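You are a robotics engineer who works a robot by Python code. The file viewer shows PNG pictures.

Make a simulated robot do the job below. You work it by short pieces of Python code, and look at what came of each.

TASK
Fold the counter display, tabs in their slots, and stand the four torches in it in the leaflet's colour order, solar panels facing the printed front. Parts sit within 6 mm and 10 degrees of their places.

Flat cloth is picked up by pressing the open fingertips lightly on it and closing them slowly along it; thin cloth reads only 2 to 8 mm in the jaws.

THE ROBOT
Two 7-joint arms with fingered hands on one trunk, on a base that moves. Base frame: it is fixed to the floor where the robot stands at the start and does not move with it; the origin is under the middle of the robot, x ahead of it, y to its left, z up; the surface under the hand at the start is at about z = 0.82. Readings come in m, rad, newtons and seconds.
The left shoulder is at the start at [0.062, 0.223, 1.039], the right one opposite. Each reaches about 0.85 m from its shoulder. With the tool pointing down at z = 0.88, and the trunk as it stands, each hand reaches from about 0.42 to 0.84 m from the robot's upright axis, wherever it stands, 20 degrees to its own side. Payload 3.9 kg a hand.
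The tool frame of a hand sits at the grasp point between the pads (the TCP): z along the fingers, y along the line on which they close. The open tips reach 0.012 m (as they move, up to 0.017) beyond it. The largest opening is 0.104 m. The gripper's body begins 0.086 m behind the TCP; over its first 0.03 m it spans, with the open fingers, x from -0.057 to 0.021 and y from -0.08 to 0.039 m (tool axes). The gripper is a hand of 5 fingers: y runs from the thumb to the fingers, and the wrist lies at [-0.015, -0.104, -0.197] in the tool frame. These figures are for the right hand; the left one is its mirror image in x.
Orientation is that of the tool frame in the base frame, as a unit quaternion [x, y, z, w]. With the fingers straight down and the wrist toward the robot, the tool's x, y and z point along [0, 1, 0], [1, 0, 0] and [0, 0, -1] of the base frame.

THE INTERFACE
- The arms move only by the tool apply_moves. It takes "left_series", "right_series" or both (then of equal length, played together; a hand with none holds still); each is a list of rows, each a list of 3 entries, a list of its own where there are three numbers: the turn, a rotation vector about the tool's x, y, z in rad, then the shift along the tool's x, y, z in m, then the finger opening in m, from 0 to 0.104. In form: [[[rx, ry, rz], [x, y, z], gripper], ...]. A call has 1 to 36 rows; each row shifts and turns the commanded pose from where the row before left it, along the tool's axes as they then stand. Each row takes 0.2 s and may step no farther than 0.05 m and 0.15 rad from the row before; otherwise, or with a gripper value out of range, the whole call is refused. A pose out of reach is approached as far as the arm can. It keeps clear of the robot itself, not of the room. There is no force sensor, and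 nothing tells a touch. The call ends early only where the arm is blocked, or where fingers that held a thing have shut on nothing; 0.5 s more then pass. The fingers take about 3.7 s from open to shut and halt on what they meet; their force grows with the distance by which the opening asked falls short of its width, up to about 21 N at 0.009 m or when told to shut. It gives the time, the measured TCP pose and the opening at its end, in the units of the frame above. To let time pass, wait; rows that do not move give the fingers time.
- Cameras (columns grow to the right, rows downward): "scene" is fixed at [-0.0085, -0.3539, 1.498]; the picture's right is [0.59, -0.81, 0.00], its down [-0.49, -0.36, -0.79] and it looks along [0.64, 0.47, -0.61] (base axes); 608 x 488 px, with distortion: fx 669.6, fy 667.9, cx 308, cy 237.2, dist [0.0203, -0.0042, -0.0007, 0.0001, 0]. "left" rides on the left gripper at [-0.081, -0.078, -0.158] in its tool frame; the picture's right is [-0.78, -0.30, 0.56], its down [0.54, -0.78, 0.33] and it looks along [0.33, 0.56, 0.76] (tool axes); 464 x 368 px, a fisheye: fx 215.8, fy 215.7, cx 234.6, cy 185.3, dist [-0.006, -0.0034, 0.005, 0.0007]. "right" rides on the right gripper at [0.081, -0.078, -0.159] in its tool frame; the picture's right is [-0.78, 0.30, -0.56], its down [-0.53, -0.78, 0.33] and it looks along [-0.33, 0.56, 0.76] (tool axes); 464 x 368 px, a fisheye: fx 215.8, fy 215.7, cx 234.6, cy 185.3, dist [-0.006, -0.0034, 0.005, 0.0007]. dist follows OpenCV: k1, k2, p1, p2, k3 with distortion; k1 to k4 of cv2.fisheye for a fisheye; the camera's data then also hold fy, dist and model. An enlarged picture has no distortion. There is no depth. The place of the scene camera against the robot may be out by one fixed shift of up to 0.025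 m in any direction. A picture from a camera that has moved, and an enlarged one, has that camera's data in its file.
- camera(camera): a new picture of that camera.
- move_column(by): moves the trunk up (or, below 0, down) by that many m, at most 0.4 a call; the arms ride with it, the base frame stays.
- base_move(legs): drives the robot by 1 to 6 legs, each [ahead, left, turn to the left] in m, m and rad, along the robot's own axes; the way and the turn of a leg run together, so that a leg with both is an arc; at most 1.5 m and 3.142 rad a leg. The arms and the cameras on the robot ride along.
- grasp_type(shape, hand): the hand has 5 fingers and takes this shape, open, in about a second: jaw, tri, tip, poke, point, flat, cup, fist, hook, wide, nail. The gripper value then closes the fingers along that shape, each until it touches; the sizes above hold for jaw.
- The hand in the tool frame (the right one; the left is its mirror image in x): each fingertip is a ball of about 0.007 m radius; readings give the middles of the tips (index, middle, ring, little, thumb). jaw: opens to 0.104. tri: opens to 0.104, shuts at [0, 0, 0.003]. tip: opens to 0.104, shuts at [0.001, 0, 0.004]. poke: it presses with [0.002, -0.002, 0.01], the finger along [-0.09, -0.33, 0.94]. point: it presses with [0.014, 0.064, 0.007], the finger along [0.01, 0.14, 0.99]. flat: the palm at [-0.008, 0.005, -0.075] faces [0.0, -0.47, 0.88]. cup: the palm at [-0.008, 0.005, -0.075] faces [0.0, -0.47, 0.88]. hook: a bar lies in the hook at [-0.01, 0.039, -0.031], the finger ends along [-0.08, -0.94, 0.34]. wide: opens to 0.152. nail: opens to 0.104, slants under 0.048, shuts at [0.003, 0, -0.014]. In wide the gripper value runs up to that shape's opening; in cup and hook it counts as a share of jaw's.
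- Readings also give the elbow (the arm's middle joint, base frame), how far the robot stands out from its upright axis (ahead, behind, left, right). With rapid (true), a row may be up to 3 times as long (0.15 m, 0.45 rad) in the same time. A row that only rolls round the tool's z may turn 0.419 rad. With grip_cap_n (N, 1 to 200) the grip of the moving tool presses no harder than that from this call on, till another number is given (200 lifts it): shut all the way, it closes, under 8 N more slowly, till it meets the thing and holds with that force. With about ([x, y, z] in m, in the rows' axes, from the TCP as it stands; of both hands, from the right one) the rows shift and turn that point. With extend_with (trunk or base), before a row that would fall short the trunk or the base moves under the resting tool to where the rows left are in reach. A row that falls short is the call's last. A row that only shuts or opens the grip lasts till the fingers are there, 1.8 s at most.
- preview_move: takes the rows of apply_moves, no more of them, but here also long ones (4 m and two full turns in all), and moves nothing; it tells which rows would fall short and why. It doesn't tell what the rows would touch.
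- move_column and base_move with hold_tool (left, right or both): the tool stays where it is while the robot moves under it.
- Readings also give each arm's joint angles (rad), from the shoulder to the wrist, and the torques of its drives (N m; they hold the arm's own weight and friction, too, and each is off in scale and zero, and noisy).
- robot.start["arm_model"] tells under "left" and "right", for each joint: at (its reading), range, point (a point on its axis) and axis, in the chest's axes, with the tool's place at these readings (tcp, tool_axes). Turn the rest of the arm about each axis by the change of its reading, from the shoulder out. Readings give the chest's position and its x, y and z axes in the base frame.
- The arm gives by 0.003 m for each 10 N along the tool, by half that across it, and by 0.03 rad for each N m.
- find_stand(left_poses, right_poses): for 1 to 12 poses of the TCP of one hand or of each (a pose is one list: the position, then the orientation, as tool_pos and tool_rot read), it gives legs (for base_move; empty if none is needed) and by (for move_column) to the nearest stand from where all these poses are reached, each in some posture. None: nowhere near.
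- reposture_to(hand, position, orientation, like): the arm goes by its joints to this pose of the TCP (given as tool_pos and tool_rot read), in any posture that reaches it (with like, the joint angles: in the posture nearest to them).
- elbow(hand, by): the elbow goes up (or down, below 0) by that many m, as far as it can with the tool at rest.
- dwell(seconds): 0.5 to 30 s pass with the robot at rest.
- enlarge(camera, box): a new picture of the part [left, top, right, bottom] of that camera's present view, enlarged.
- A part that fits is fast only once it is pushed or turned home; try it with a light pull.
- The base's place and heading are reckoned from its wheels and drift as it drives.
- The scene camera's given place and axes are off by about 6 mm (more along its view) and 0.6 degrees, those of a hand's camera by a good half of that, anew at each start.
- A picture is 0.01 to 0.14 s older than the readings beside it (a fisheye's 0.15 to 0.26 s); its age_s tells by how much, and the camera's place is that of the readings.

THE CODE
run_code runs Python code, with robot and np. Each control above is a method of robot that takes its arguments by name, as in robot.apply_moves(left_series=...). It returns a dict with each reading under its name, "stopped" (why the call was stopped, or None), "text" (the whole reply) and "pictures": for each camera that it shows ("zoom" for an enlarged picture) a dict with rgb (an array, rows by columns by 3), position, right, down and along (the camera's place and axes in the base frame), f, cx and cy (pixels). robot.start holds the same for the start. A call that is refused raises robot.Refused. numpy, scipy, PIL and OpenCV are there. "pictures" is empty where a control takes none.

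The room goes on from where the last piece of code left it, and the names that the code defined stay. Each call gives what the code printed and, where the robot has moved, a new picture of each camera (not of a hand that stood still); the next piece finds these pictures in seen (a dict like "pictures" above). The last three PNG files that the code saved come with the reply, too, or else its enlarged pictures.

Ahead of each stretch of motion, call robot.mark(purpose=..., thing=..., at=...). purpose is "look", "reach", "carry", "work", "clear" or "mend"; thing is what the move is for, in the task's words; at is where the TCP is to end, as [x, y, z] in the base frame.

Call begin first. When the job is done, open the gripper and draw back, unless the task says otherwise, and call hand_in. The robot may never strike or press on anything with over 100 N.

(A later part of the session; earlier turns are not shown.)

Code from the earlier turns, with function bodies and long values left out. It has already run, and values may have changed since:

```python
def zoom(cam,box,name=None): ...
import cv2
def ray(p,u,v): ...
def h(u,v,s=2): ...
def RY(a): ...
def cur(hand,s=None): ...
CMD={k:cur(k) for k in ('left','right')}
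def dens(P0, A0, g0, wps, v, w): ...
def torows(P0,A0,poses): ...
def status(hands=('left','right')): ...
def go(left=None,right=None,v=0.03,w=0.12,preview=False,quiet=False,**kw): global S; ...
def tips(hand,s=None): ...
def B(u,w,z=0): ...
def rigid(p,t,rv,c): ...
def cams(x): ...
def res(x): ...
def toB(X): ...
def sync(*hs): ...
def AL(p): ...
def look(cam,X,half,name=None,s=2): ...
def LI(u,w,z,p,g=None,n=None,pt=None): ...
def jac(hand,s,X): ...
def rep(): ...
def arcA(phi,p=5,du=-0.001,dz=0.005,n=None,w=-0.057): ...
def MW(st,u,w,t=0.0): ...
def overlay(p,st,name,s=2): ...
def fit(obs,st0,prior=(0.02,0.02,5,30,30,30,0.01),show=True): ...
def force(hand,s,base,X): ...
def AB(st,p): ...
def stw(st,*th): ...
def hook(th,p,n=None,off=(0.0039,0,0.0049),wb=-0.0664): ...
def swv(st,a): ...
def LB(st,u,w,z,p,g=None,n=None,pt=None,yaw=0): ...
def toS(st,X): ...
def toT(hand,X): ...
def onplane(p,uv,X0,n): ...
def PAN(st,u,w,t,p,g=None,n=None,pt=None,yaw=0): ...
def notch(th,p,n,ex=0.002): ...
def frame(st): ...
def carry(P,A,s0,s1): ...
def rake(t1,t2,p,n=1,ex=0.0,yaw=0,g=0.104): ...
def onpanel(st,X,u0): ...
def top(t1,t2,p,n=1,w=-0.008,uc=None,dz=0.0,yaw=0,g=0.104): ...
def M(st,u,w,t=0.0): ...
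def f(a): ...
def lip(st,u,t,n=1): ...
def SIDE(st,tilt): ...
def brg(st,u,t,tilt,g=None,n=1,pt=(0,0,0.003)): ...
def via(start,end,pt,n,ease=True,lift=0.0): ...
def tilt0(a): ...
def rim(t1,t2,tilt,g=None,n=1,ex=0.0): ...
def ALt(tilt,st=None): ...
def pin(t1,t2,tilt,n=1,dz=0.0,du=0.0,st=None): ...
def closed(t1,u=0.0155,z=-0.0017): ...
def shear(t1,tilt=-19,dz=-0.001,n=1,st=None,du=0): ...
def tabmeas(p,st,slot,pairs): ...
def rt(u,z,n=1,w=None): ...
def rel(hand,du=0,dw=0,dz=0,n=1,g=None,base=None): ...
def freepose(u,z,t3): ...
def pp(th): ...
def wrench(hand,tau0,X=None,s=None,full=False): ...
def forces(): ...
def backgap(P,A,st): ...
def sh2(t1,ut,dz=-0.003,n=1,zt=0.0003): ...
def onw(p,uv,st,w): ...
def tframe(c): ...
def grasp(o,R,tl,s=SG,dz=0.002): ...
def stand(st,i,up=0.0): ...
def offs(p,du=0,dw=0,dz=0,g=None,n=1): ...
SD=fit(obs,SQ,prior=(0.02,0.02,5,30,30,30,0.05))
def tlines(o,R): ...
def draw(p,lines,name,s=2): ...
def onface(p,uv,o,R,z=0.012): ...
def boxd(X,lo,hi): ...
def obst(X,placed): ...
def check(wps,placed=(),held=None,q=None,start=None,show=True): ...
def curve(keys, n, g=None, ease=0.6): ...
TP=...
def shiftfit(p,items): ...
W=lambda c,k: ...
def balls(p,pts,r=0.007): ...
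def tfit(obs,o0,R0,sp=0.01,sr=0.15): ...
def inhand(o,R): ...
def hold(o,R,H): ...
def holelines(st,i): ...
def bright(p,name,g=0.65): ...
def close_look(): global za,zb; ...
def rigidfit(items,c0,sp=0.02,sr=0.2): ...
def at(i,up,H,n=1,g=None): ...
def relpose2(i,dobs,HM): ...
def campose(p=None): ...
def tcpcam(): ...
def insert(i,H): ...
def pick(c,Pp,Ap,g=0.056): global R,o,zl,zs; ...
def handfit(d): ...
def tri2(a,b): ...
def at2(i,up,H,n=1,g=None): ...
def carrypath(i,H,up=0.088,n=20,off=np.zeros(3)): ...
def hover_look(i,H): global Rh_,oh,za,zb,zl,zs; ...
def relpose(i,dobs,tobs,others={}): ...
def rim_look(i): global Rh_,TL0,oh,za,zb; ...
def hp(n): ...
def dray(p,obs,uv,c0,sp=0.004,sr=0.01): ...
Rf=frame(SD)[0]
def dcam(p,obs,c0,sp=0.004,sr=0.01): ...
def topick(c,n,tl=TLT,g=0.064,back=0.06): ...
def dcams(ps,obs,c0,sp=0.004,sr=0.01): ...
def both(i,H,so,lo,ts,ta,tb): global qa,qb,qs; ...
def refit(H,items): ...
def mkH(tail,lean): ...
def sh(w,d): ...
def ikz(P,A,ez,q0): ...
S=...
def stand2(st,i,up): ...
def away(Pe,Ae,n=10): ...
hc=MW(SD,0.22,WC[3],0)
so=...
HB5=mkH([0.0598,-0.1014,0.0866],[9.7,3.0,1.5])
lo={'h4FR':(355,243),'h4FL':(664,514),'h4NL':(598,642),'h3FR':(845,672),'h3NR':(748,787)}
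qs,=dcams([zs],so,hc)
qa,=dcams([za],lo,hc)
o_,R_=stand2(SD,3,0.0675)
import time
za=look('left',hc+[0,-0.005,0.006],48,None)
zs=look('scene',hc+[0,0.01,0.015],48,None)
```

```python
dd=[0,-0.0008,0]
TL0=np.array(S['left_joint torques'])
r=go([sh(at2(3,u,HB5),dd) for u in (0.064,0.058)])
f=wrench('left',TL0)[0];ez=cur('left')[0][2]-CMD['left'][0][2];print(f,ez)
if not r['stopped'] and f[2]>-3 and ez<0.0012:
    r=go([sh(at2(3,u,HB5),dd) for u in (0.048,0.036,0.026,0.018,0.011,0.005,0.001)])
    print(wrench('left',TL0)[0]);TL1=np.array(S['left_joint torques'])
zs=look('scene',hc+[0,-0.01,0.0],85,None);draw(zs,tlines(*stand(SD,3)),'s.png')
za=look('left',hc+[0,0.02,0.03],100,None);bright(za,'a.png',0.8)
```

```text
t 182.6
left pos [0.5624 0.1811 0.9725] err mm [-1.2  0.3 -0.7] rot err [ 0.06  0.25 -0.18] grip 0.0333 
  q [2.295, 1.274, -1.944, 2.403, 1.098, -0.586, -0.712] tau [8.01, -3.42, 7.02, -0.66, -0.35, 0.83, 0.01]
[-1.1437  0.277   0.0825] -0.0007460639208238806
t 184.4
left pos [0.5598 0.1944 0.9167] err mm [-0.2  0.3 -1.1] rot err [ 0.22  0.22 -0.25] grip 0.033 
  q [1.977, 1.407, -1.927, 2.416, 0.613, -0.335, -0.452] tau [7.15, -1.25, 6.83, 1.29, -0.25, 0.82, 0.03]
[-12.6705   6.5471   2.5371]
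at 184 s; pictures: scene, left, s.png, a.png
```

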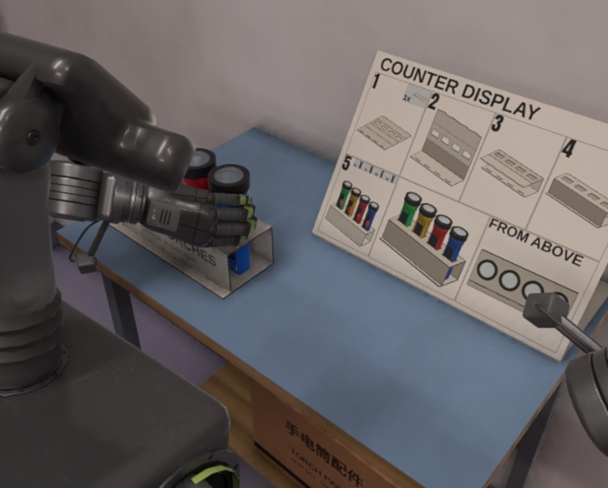

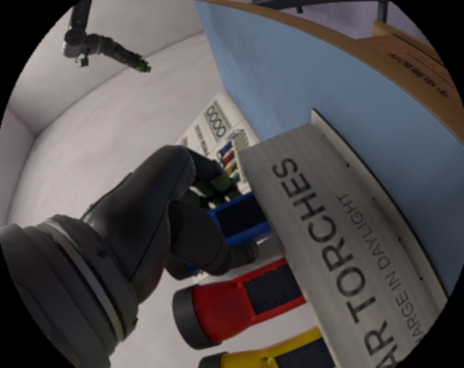

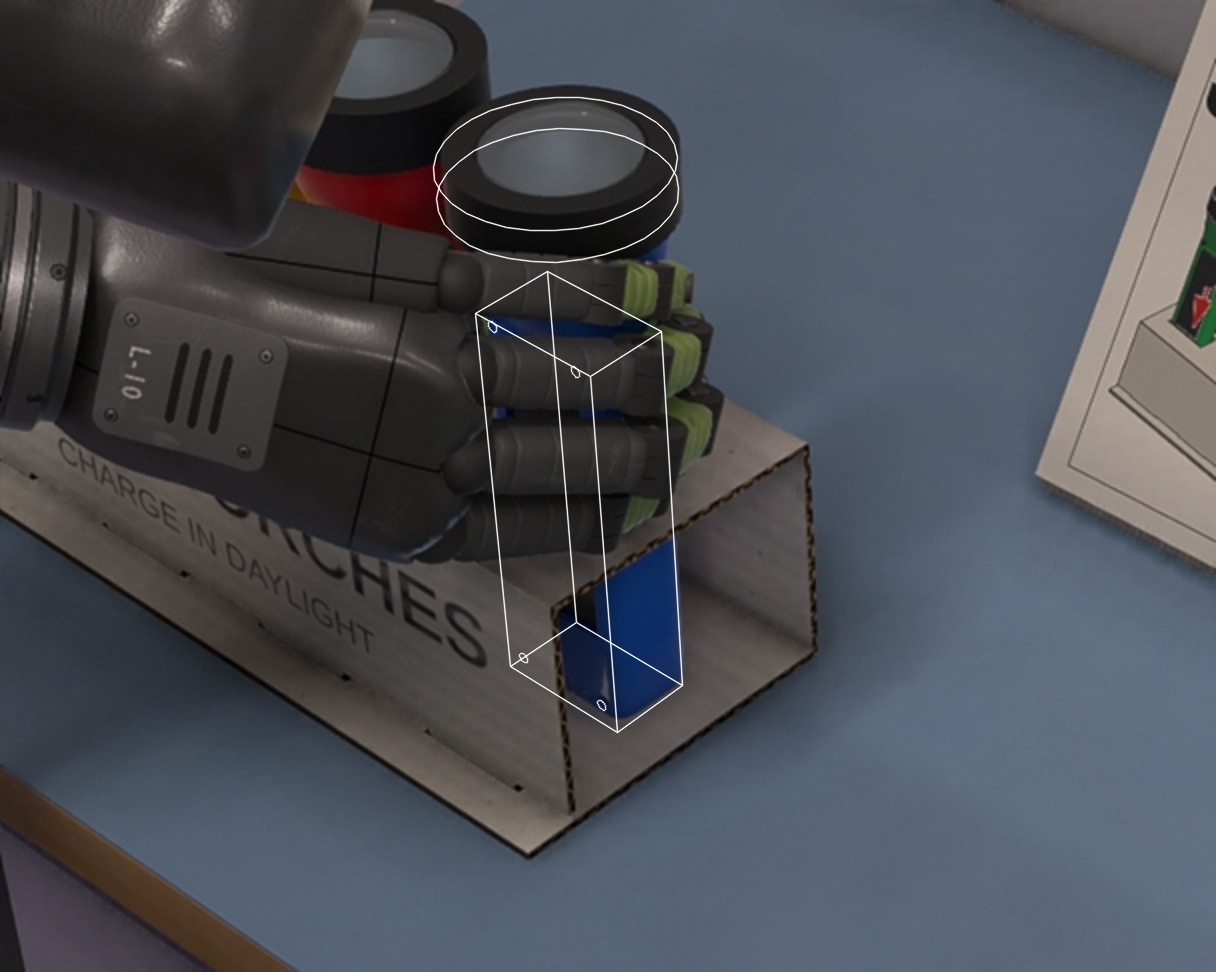

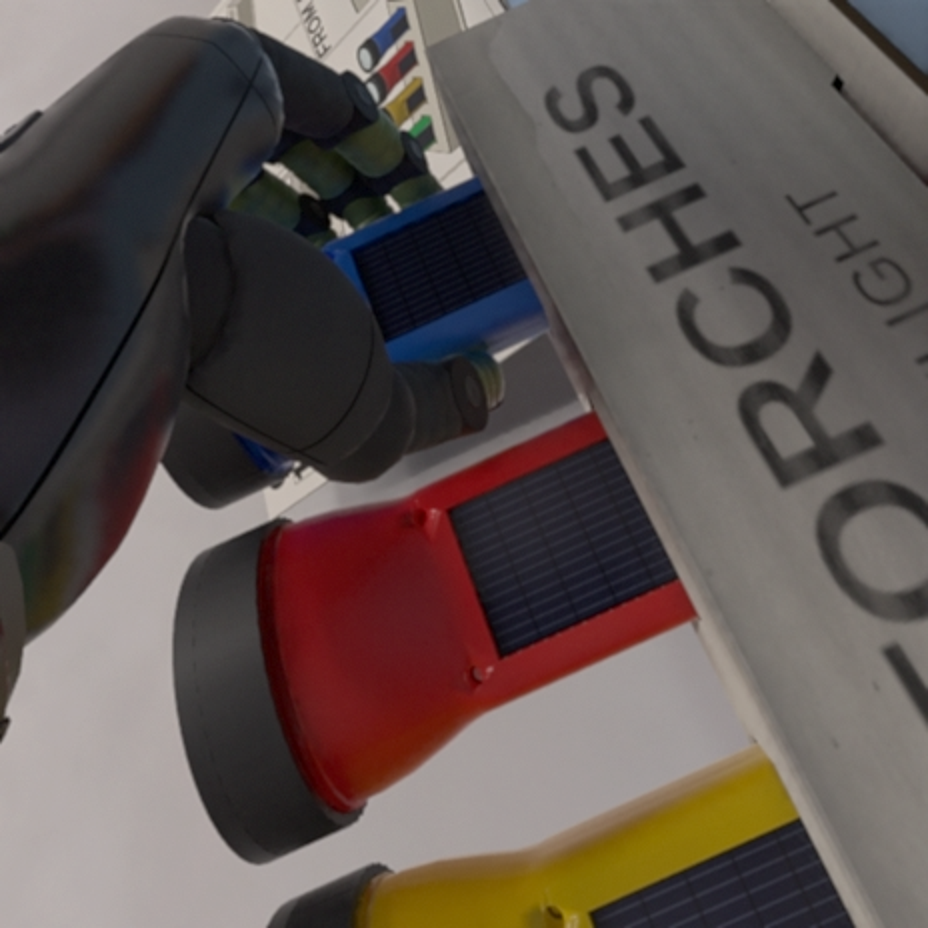

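```python
Pe,Ae=CMD['left']
out=curve([(Pe+Rf@[0,-0.002,0],Ae),(Pe+Rf@[-0.03,-0.002,0.004],RY(4)@Ae),(Pe+Rf@[-0.062,-0.014,0.012],RY(17)@Ae),(Pe+Rf@[-0.10,-0.15,0.07],RY(34)@Ae)],13)
out=[w[:2]+(None if k<7 else 0.08,1) for k,w in enumerate(out)]
robot.mark(purpose='clear',thing='blue torch',at=list(out[-1][0]))
r=go([(None,None,0.048,1)])
print(S['left_fingertips'])
for w in out: print(w[0],w[2])
for k in (2,3,4,5,6,7,9,13): check(out[:k],placed=(0,1,2,3),k0=k-1)
r=go(out,preview=True)
zs=look('scene',hc+[0,-0.01,0.0],85,None);draw(zs,tlines(*stand(SD,3)),'s.png')
za=look('left',hc+[0,0.02,0.03],100,None);bright(za,'a.png',0.8)
```

```text
t 185.6
left pos [0.5596 0.1945 0.9168] err mm [-0.4  0.4 -1. ] rot err [0.28 0.31 0.07] grip 0.0469 
  q [1.979, 1.407, -1.927, 2.416, 0.616, -0.335, -0.454] tau [6.63, -1.78, 6.74, 1.08, -0.24, 0.68, 0.13]
[[-0.0059, 0.031, 0.0045], [0.0108, 0.0309, 0.0034], [0.0265, 0.0318, 0.0002], [0.0415, 0.0342, -0.0124], [-0.0006, -0.0323, 0.0031]]
[0.5499 0.193  0.919 ] None
[0.5327 0.194  0.9213] None
[0.5193 0.1932 0.9237] None
[0.5095 0.1904 0.9258] None
[0.5012 0.1863 0.9282] None
[0.493  0.1808 0.9319] None
[0.4849 0.1704 0.9372] None
[0.4772 0.1552 0.9442] 0.08
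[0.4699 0.1356 0.9527] 0.08
[0.4632 0.1121 0.9625] 0.08
[0.457  0.0852 0.9736] 0.08
[0.4527 0.0626 0.9829] 0.08
[0.4507 0.0507 0.9878] 0.08
2 rows; max step 0.017 0.041 dq 0.16 ik err 0.0 q [ 2.05  1.46 -1.97  2.45  0.86 -0.36 -0.62] elbow [0.18 0.55 1.05] 
  near: {('hand', 't2'): (np.float64(0.038), 0), ('hand', 't3'): (np.float64(0.011), 0), ('hand', 'disp'): (np.float64(0.039), 0), ('fing', 'disp'): (np.float64(0.011), 1), ('fing', 't3'): (np.float64(0.01), 1), ('fing', 't2'): (np.float64(0.002), 1)}
3 rows; max step 0.017 0.064 dq 0.19 ik err 0.0 q [ 2.1   1.48 -1.96  2.48  1.05 -0.42 -0.73] elbow [0.18 0.55 1.05] 
  near: {('hand', 't2'): (np.float64(0.038), 0), ('hand', 't3'): (np.float64(0.011), 0), ('hand', 'disp'): (np.float64(0.039), 0), ('fing', 'disp'): (np.float64(0.014), 2), ('fing', 't3'): (np.float64(0.017), 2), ('fing', 't2'): (np.float64(0.014), 2)}
4 rows; max step 0.017 0.074 dq 0.19 ik err 0.0 q [ 2.14  1.48 -1.94  2.48  1.21 -0.49 -0.78] elbow [0.18 0.55 1.05] 
  near: {('hand', 't2'): (np.float64(0.038), 0), ('hand', 't3'): (np.float64(0.011), 0), ('hand', 'disp'): (np.float64(0.039), 0), ('fing', 'disp'): (np.float64(0.018), 3), ('fing', 't3'): (np.float64(0.023), 3), ('fing', 't2'): (np.float64(0.024), 3)}
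5 rows; max step 0.017 0.074 dq 0.19 ik err 0.0 q [ 2.17  1.46 -1.91  2.48  1.32 -0.55 -0.79] elbow [0.18 0.55 1.06] 
  near: {('hand', 't2'): (np.float64(0.038), 0), ('hand', 't3'): (np.float64(0.011), 0), ('hand', 'disp'): (np.float64(0.039), 0), ('fing', 'disp'): (np.float64(0.025), 4), ('fing', 't3'): (np.float64(0.03), 4), ('fing', 't2'): (np.float64(0.033), 4)}
6 rows; max step 0.017 0.074 dq 0.19 ik err 0.0 q [ 2.2   1.43 -1.89  2.49  1.4  -0.6  -0.78] elbow [0.19 0.54 1.06] 
  near: {('hand', 't2'): (np.float64(0.038), 0), ('hand', 't3'): (np.float64(0.011), 0), ('hand', 'disp'): (np.float64(0.039), 0), ('fing', 'disp'): (np.float64(0.03), 5), ('fing', 't3'): (np.float64(0.033), 5), ('fing', 't2'): (np.float64(0.042), 5)}
7 rows; max step 0.017 0.074 dq 0.19 ik err 0.0 q [ 2.23  1.39 -1.87  2.49  1.45 -0.65 -0.72] elbow [0.2  0.54 1.07] 
  near: {('hand', 't2'): (np.float64(0.038), 0), ('hand', 't3'): (np.float64(0.011), 0), ('hand', 'disp'): (np.float64(0.039), 0), ('fing', 'disp'): (np.float64(0.038), 6), ('fing', 't3'): (np.float64(0.034), 6), ('fing', 't2'): (np.float64(0.051), 6)}
9 rows; max step 0.023 0.074 dq 0.19 ik err 0.0 q [ 2.28  1.24 -1.82  2.49  1.51 -0.72 -0.52] elbow [0.24 0.53 1.1 ] 
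  near: {('hand', 't2'): (np.float64(0.038), 0), ('hand', 't3'): (np.float64(0.011), 0), ('hand', 'disp'): (np.float64(0.039), 0), ('fing', 'disp'): (np.float64(0.057), 8), ('fing', 't3'): (np.float64(0.045), 8)}
13 rows; max step 0.03 0.074 dq 0.19 ik err 0.0 q [ 2.37  0.88 -1.72  2.41  1.56 -0.78 -0.15] elbow [0.31 0.46 1.17] 
  near: {('hand', 't2'): (np.float64(0.038), 0), ('hand', 't3'): (np.float64(0.011), 0), ('hand', 'disp'): (np.float64(0.039), 0)}
13 rows; every row is in reach
left fingertips at the last pose, as now bent (base frame): [[0.445, 0.02, 0.98], [0.459, 0.019, 0.99], [0.47, 0.017, 1.002], [0.475, 0.015, 1.02], [0.455, 0.084, 0.984]]
at 186 s; pictures: scene, left, s.png, a.png
```

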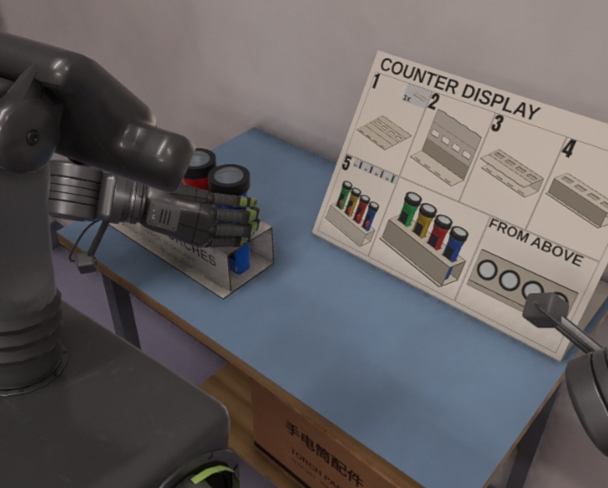

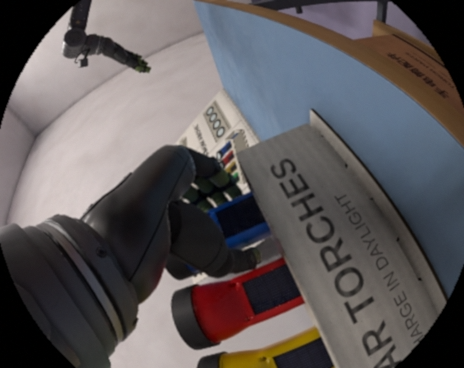

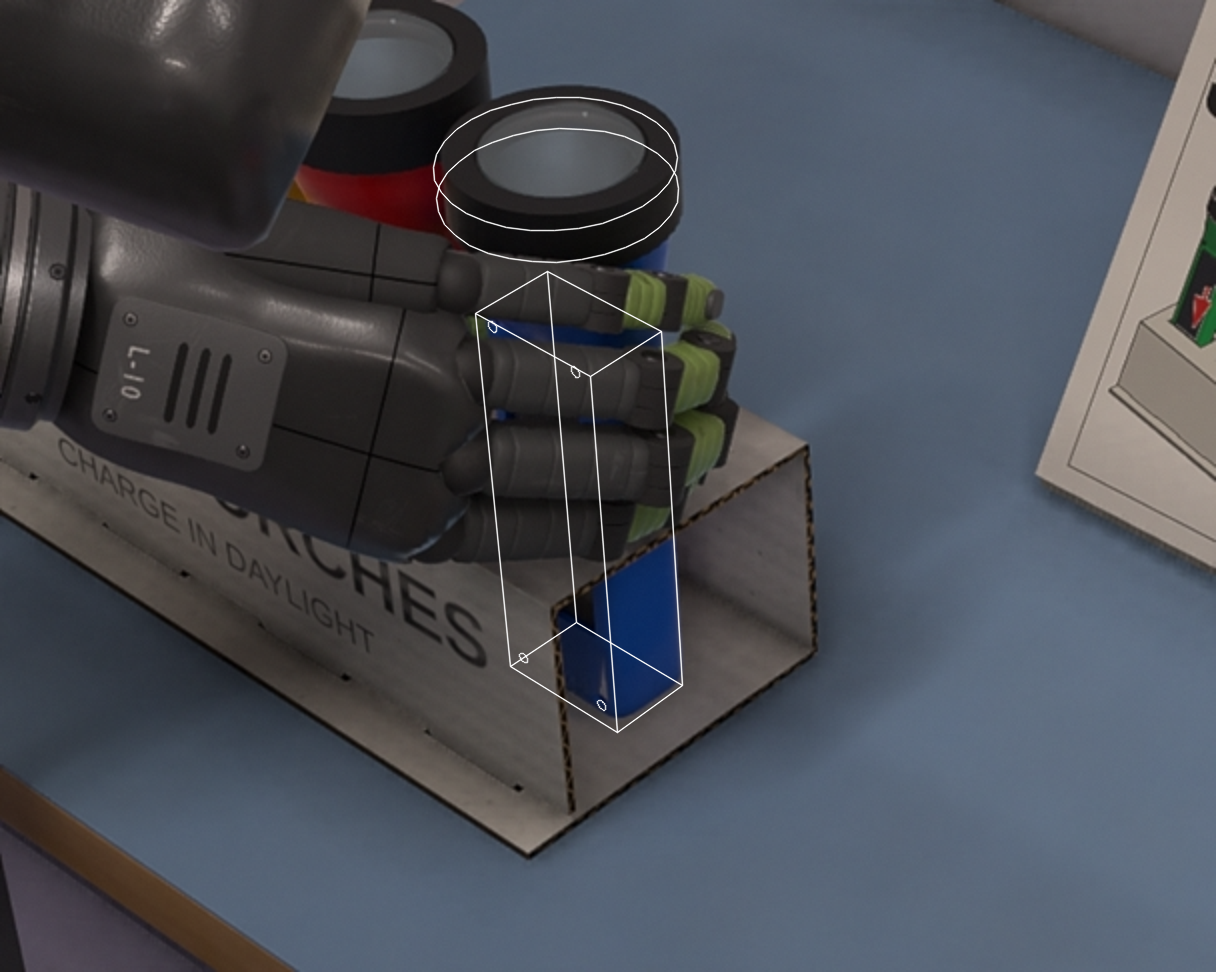

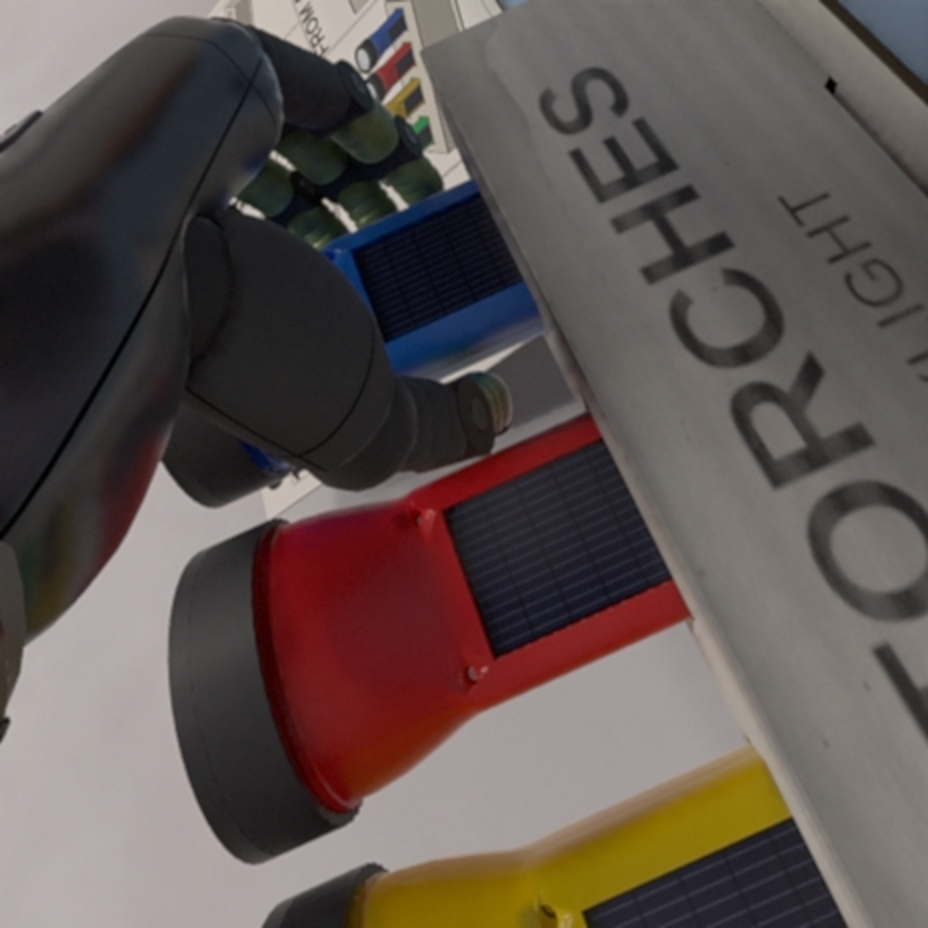

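```python
out=curve([(Pe+Rf@[0,-0.002,0],Ae),(Pe+Rf@[-0.03,-0.002,0.004],RY(5)@Ae),(Pe+Rf@[-0.066,0.006,0.02],RY(18)@Ae),(np.array([0.45,0.32,1.07]),RY(28)@Ae)],13)
out=[w[:2]+(None if k<6 else 0.08,1) for k,w in enumerate(out)]
for w in out: print(w[0],toS(SD,w[0])-toS(SD,Pe),w[2])
for k in (3,4,5,6,7,9,11,13): check(out[:k],placed=(0,1,2,3),k0=k-1)
r=go(out,preview=True)
```

```text
[0.5489 0.1926 0.9189] [-0.011  -0.0022  0.0011] None
[0.5306 0.1939 0.9216] [-0.0293 -0.002   0.0038] None
[0.5156 0.1963 0.9258] [-0.0445 -0.0006  0.0081] None
[0.504  0.1997 0.9309] [-0.0563  0.002   0.0132] None
[0.4947 0.2042 0.9376] [-0.0659  0.0059  0.0199] None
[0.4862 0.2111 0.947 ] [-0.0747  0.0123  0.0293] None
[0.4782 0.2215 0.9597] [-0.0834  0.0221  0.0419] 0.08
[0.4707 0.235  0.9754] [-0.0918  0.0352  0.0577] 0.08
[0.464  0.2515 0.9941] [-0.0995  0.0512  0.0763] 0.08
[0.4582 0.2706 1.0155] [-0.1065  0.0699  0.0977] 0.08
[0.4536 0.2923 1.0394] [-0.1124  0.0912  0.1216] 0.08
[0.451  0.3104 1.0595] [-0.1162  0.1092  0.1417] 0.08
[0.45 0.32 1.07] [-0.1178  0.1187  0.1522] 0.08
3 rows; max step 0.019 0.083 dq 0.26 ik err 0.0 q [ 2.13  1.49 -1.94  2.47  1.19 -0.45 -0.82] elbow [0.17 0.55 1.05] 
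  near: {('hand', 't2'): (np.float64(0.039), 0), ('hand', 't3'): (np.float64(0.012), 0), ('hand', 'disp'): (np.float64(0.04), 0), ('fing', 'disp'): (np.float64(0.015), 2), ('fing', 't3'): (np.float64(0.015), 2), ('fing', 't2'): (np.float64(0.017), 2)}
4 rows; max step 0.019 0.085 dq 0.26 ik err 0.0 q [ 2.17  1.5  -1.91  2.46  1.41 -0.54 -0.91] elbow [0.17 0.55 1.05] 
  near: {('hand', 't2'): (np.float64(0.039), 0), ('hand', 't3'): (np.float64(0.012), 0), ('hand', 'disp'): (np.float64(0.04), 0), ('fing', 'disp'): (np.float64(0.022), 3), ('fing', 't3'): (np.float64(0.018), 3), ('fing', 't2'): (np.float64(0.027), 3)}
5 rows; max step 0.019 0.085 dq 0.26 ik err 0.0 q [ 2.21  1.52 -1.88  2.46  1.56 -0.62 -0.97] elbow [0.17 0.55 1.05] 
  near: {('hand', 't2'): (np.float64(0.039), 0), ('hand', 't3'): (np.float64(0.012), 0), ('hand', 'disp'): (np.float64(0.04), 0), ('fing', 'disp'): (np.float64(0.032), 4), ('fing', 't3'): (np.float64(0.021), 4), ('fing', 't2'): (np.float64(0.029), 4)}
6 rows; max step 0.019 0.085 dq 0.26 ik err 0.0 q [ 2.24  1.54 -1.84  2.45  1.67 -0.69 -1.01] elbow [0.16 0.55 1.05] 
  near: {('hand', 't2'): (np.float64(0.039), 0), ('hand', 't3'): (np.float64(0.012), 0), ('hand', 'disp'): (np.float64(0.04), 0), ('fing', 'disp'): (np.float64(0.044), 5), ('fing', 't3'): (np.float64(0.024), 5), ('fing', 't2'): (np.float64(0.032), 5)}
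7 rows; max step 0.019 0.085 dq 0.26 ik err 0.0 q [ 2.28  1.57 -1.81  2.43  1.79 -0.78 -1.06] elbow [0.15 0.55 1.05] 
  near: {('hand', 't2'): (np.float64(0.039), 0), ('hand', 't3'): (np.float64(0.012), 0), ('hand', 'disp'): (np.float64(0.04), 0), ('fing', 't3'): (np.float64(0.027), 6), ('fing', 't2'): (np.float64(0.038), 6)}
9 rows; max step 0.026 0.085 dq 0.26 ik err 0.0 q [ 2.37  1.62 -1.72  2.35  2.01 -0.98 -1.15] elbow [0.14 0.55 1.04] 
  near: {('hand', 't2'): (np.float64(0.039), 0), ('hand', 't3'): (np.float64(0.012), 0), ('hand', 'disp'): (np.float64(0.04), 0), ('fing', 't3'): (np.float64(0.047), 8), ('fing', 't2'): (np.float64(0.058), 8)}
11 rows; max step 0.033 0.085 dq 0.26 ik err 0.0 q [ 2.45  1.63 -1.63  2.2   2.17 -1.2  -1.22] elbow [0.13 0.55 1.04] 
  near: {('hand', 't2'): (np.float64(0.039), 0), ('hand', 't3'): (np.float64(0.012), 0), ('hand', 'disp'): (np.float64(0.04), 0)}
13 rows; max step 0.033 0.085 dq 0.26 ik err 0.0 q [ 2.5   1.62 -1.58  2.08  2.23 -1.33 -1.25] elbow [0.13 0.55 1.04] 
  near: {('hand', 't2'): (np.float64(0.039), 0), ('hand', 't3'): (np.float64(0.012), 0), ('hand', 'disp'): (np.float64(0.04), 0)}
13 rows; every row is in reach
left fingertips at the last pose, as now bent (base frame): [[0.445, 0.29, 1.062], [0.458, 0.288, 1.073], [0.467, 0.286, 1.087], [0.47, 0.284, 1.105], [0.454, 0.353, 1.067]]
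at 186 s; pictures: scene
```

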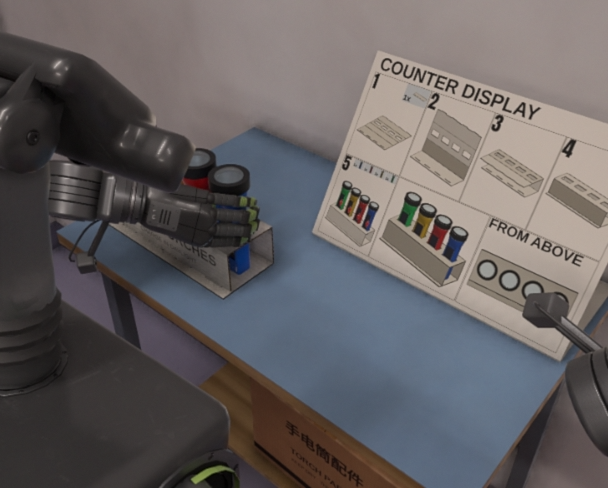

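```python
robot.mark(purpose='clear',thing='blue torch',at=list(out[-1][0]))
r=go(out)
cc=MW(SD,0.22,0,0)
zl=look('left',cc+[0,0,0.01],105,None);bright(zl,'l.png',0.8)
draw(zl,sum([tlines(*stand(SD,i))+holelines(SD,i) for i in range(4)],[]),'a.png')
zs=look('scene',cc+[0,-0.02,0.0],95,None);bright(zs,'s.png',0.8)
```

```text
t 188.6
left pos [0.4489 0.3198 1.0694] err mm [-1.1 -0.2 -0.6] rot err [-0.11 -0.05 -0.22] grip 0.0816 
  q [2.468, 1.62, -1.513, 2.121, 2.238, -1.333, -1.211] tau [4.49, -7.46, 5.87, -1.62, 0.17, 0.88, 0.13]
at 189 s; pictures: scene, left, l.png, a.png, s.png
```

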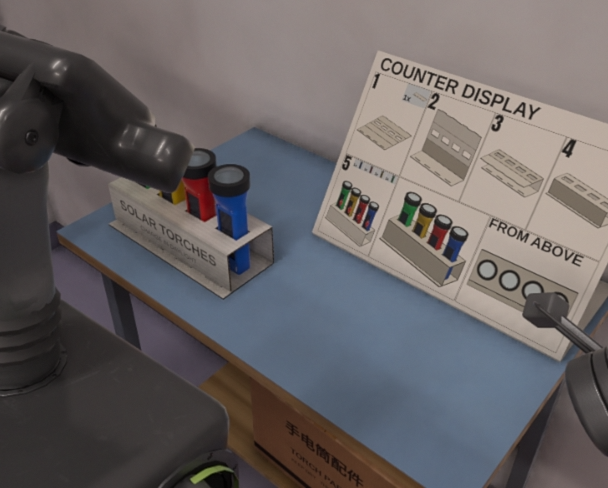

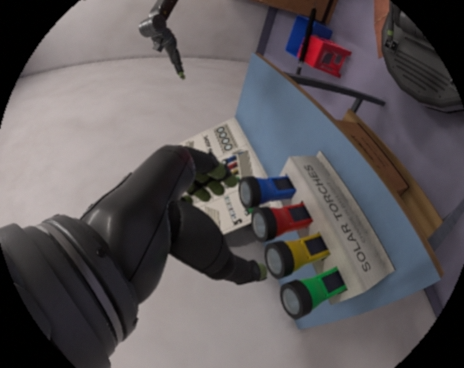

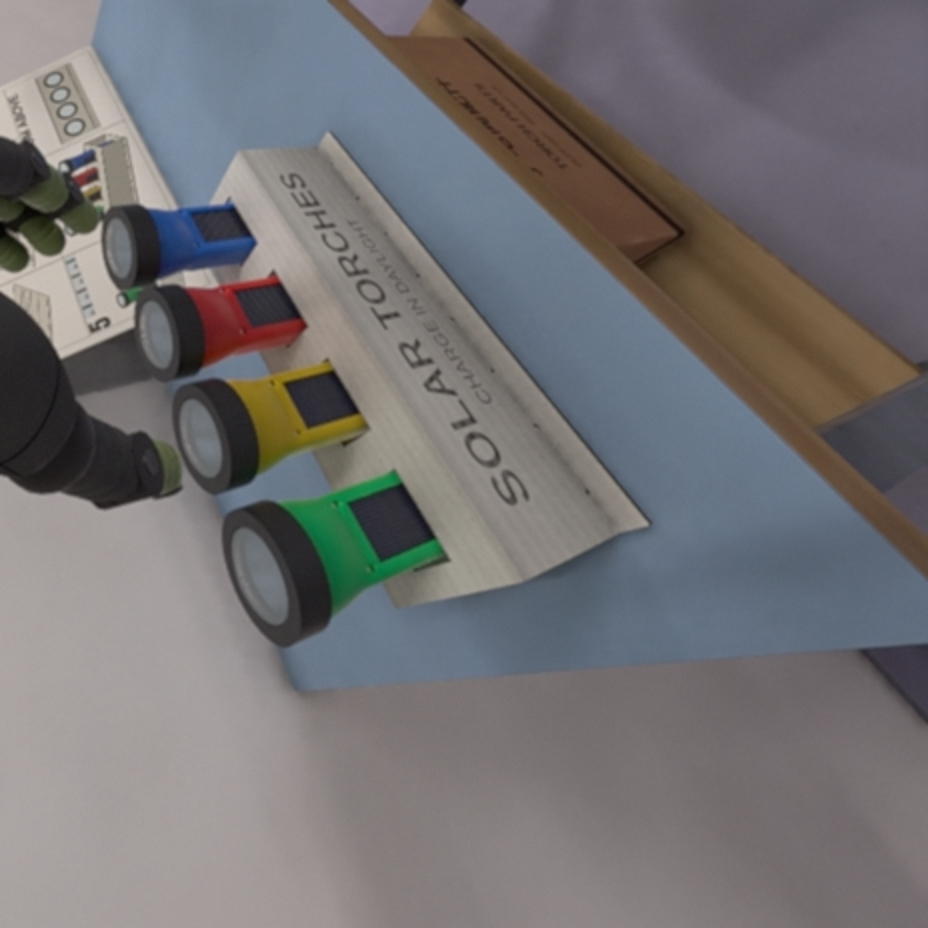

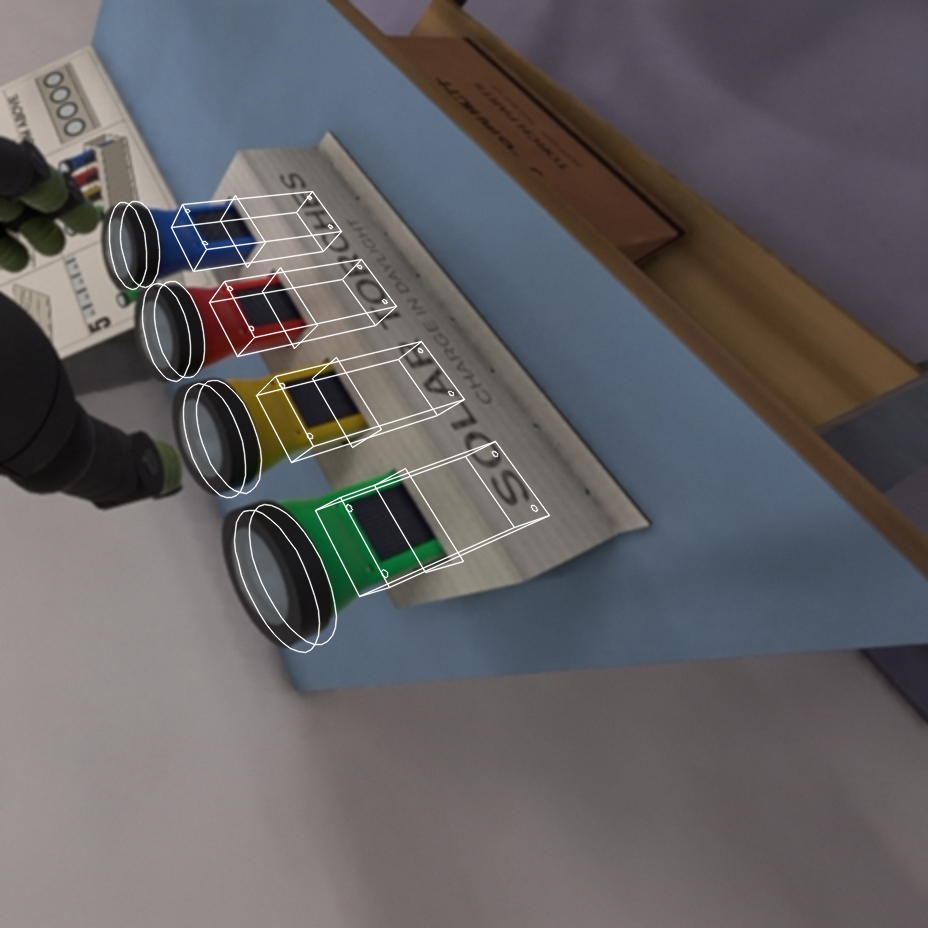

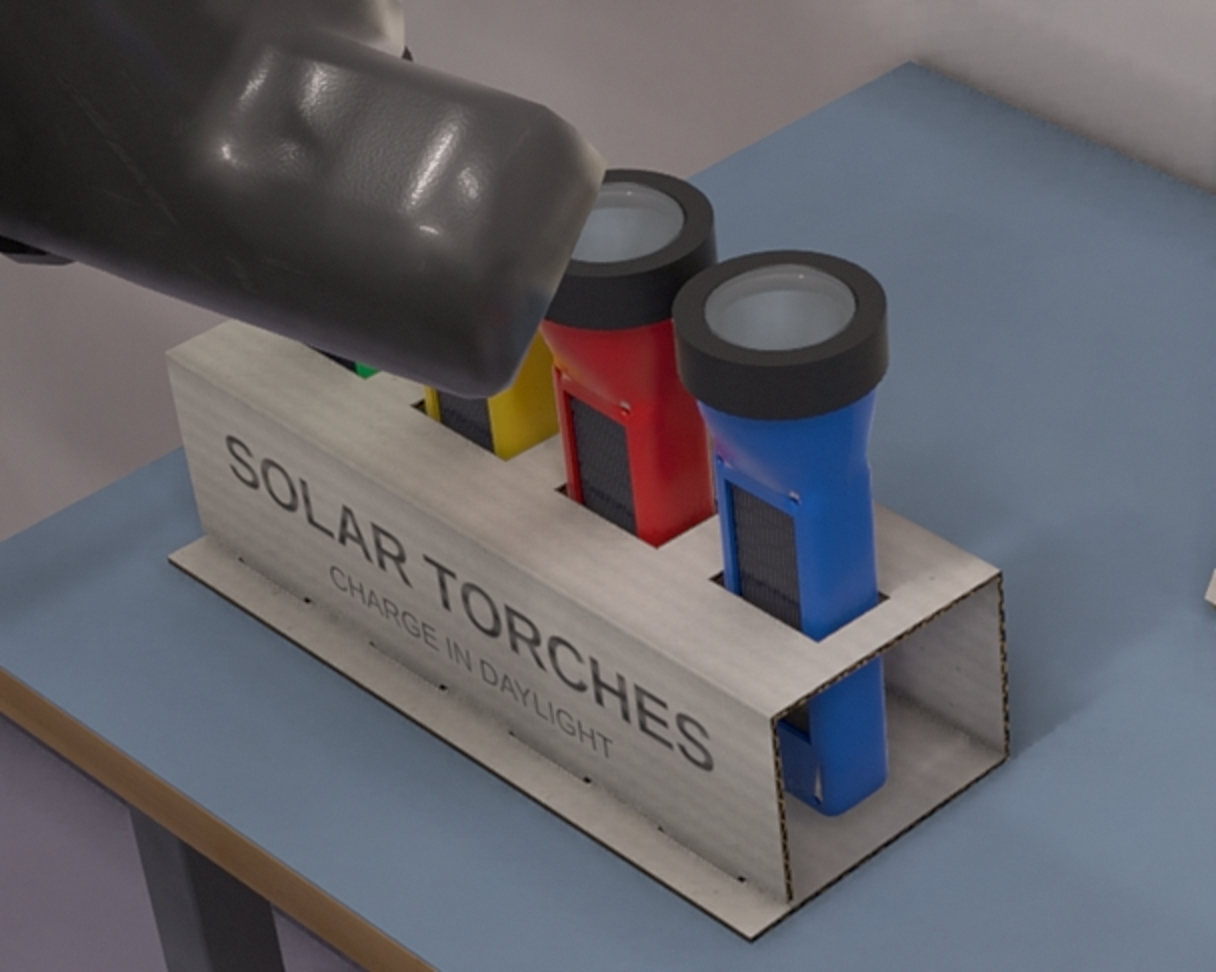

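```python
zl=look('left',cc+[0,0.02,0.035],76,None);bright(zl,'l.png',0.8)
zs=look('scene',MW(SD,0.016,-0.01,0),66,None);bright(zs,'s.png',0.8)
z3=zoom('scene',[310,140,590,340]);bright(z3,'d.png',0.9)
a=robot.start['pictures']['scene']['rgb'].astype(float);b=robot.camera(camera='scene')['pictures']['scene']['rgb'].astype(float)
print('leaflet shift px',cv2.phaseCorrelate(a[70:260,380:520].mean(2),b[70:260,380:520].mean(2)))
```

```text
leaflet shift px ((-0.18867679542762517, 0.07494441159896326), 0.31067428177286976)
at 189 s; pictures: l.png, s.png, d.png
```

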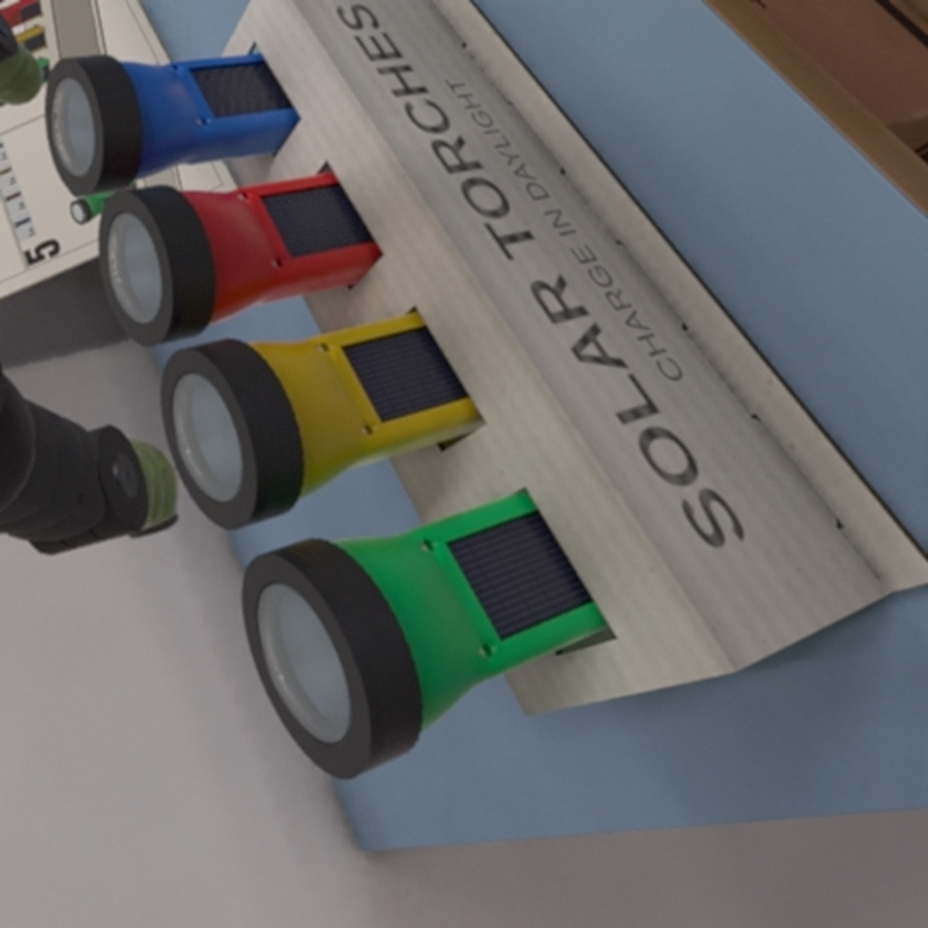

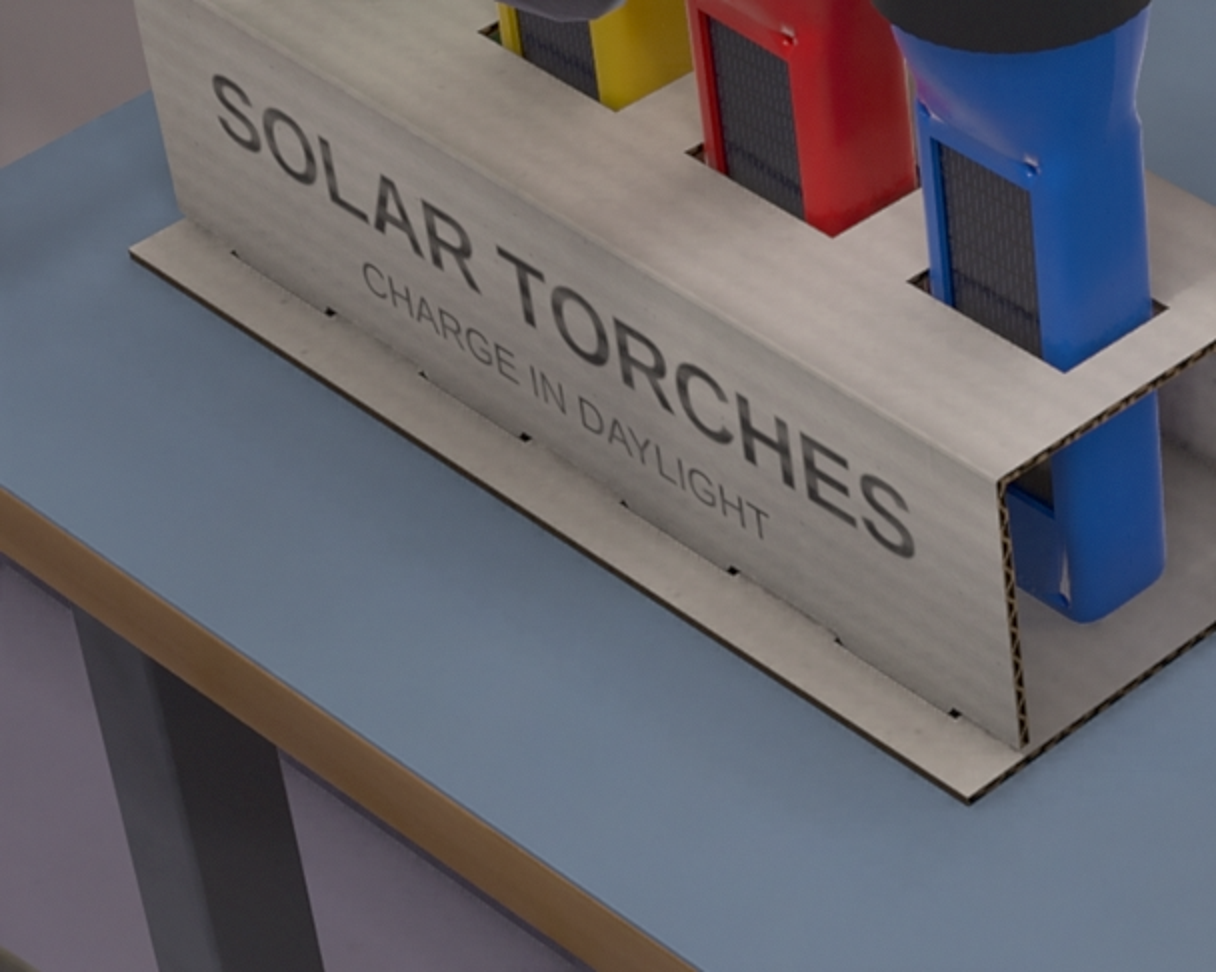

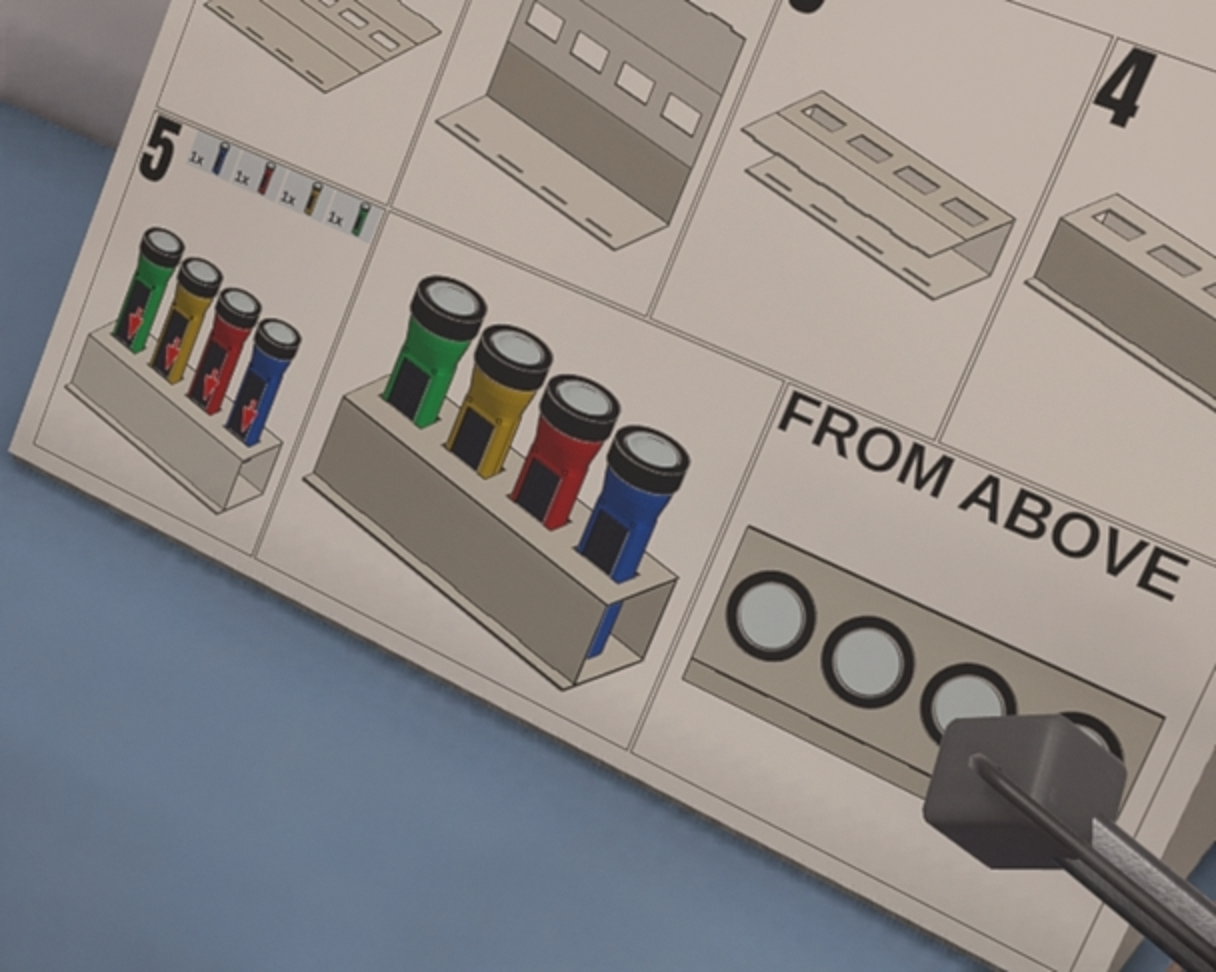

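```python
lo={'h1FR':(526,488),'h1FL':(617,638),'h1NL':(558,655),'h2FR':(415,307),'h2FL':(485,422),'h2NL':(442,452),'h3FR':(327,163),'h3FL':(383,253),'h3NL':(350,290),'h4FR':(255,44),'h4FL':(301,118),'h4NL':(274,158)}
qa,=dcams([zl],lo,cc)
ob={0:{'HR':(428,547),'HL':(487,651),'lens':(303,664)},1:{'HR':(323,349),'HL':(368,429),'lens':(207,439)},2:{'HR':(242,197),'HL':(277,262),'lens':(136,269)},3:{'HR':(177,78),'HL':(204,122),'lens':(75,127)}}
for i,d in ob.items():
    o_,R_=stand(SD,i)
    for n,uv in d.items():
        X=o_+R_@TP[n];c,dv=ray(qa,*h(*uv));Y=c+dv*((X-c)@dv)
        print(i,n,'off across view mm',np.round(1000*Rf.T@(Y-X),1))
```

```text
res px [1.1 0.7 0.9 1.4 1.5 0.8 2.3 2.  1.3 1.7 1.7 1.3] 
 shift mm [ 3.1 -1.9  2.8] deg [ 0.17  0.39 -0.01] +- [0.77 0.32 0.69 0.3  0.5  0.32]
0 HR off across view mm [ 0.3 -1.3  0.5]
0 HL off across view mm [-0.2 -1.3 -0.4]
0 lens off across view mm [-0.1 -0.  -0.2]
1 HR off across view mm [ 0.1 -1.2  0.6]
1 HL off across view mm [-0.3 -1.4 -0. ]
1 lens off across view mm [-0.2 -0.2 -0.2]
2 HR off across view mm [0.6 0.6 0.4]
2 HL off across view mm [0.5 0.7 0.3]
2 lens off across view mm [ 0.3  1.6 -0.9]
3 HR off across view mm [ 2.6  3.5 -0.1]
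3 HL off across view mm [ 0.3  0.5 -0.1]
3 lens off across view mm [ 0.2  0.8 -0.7]
at 189 s; pictures: none, as the robot has not moved
```

Request:
hand_in()

```text
Handed in.
```

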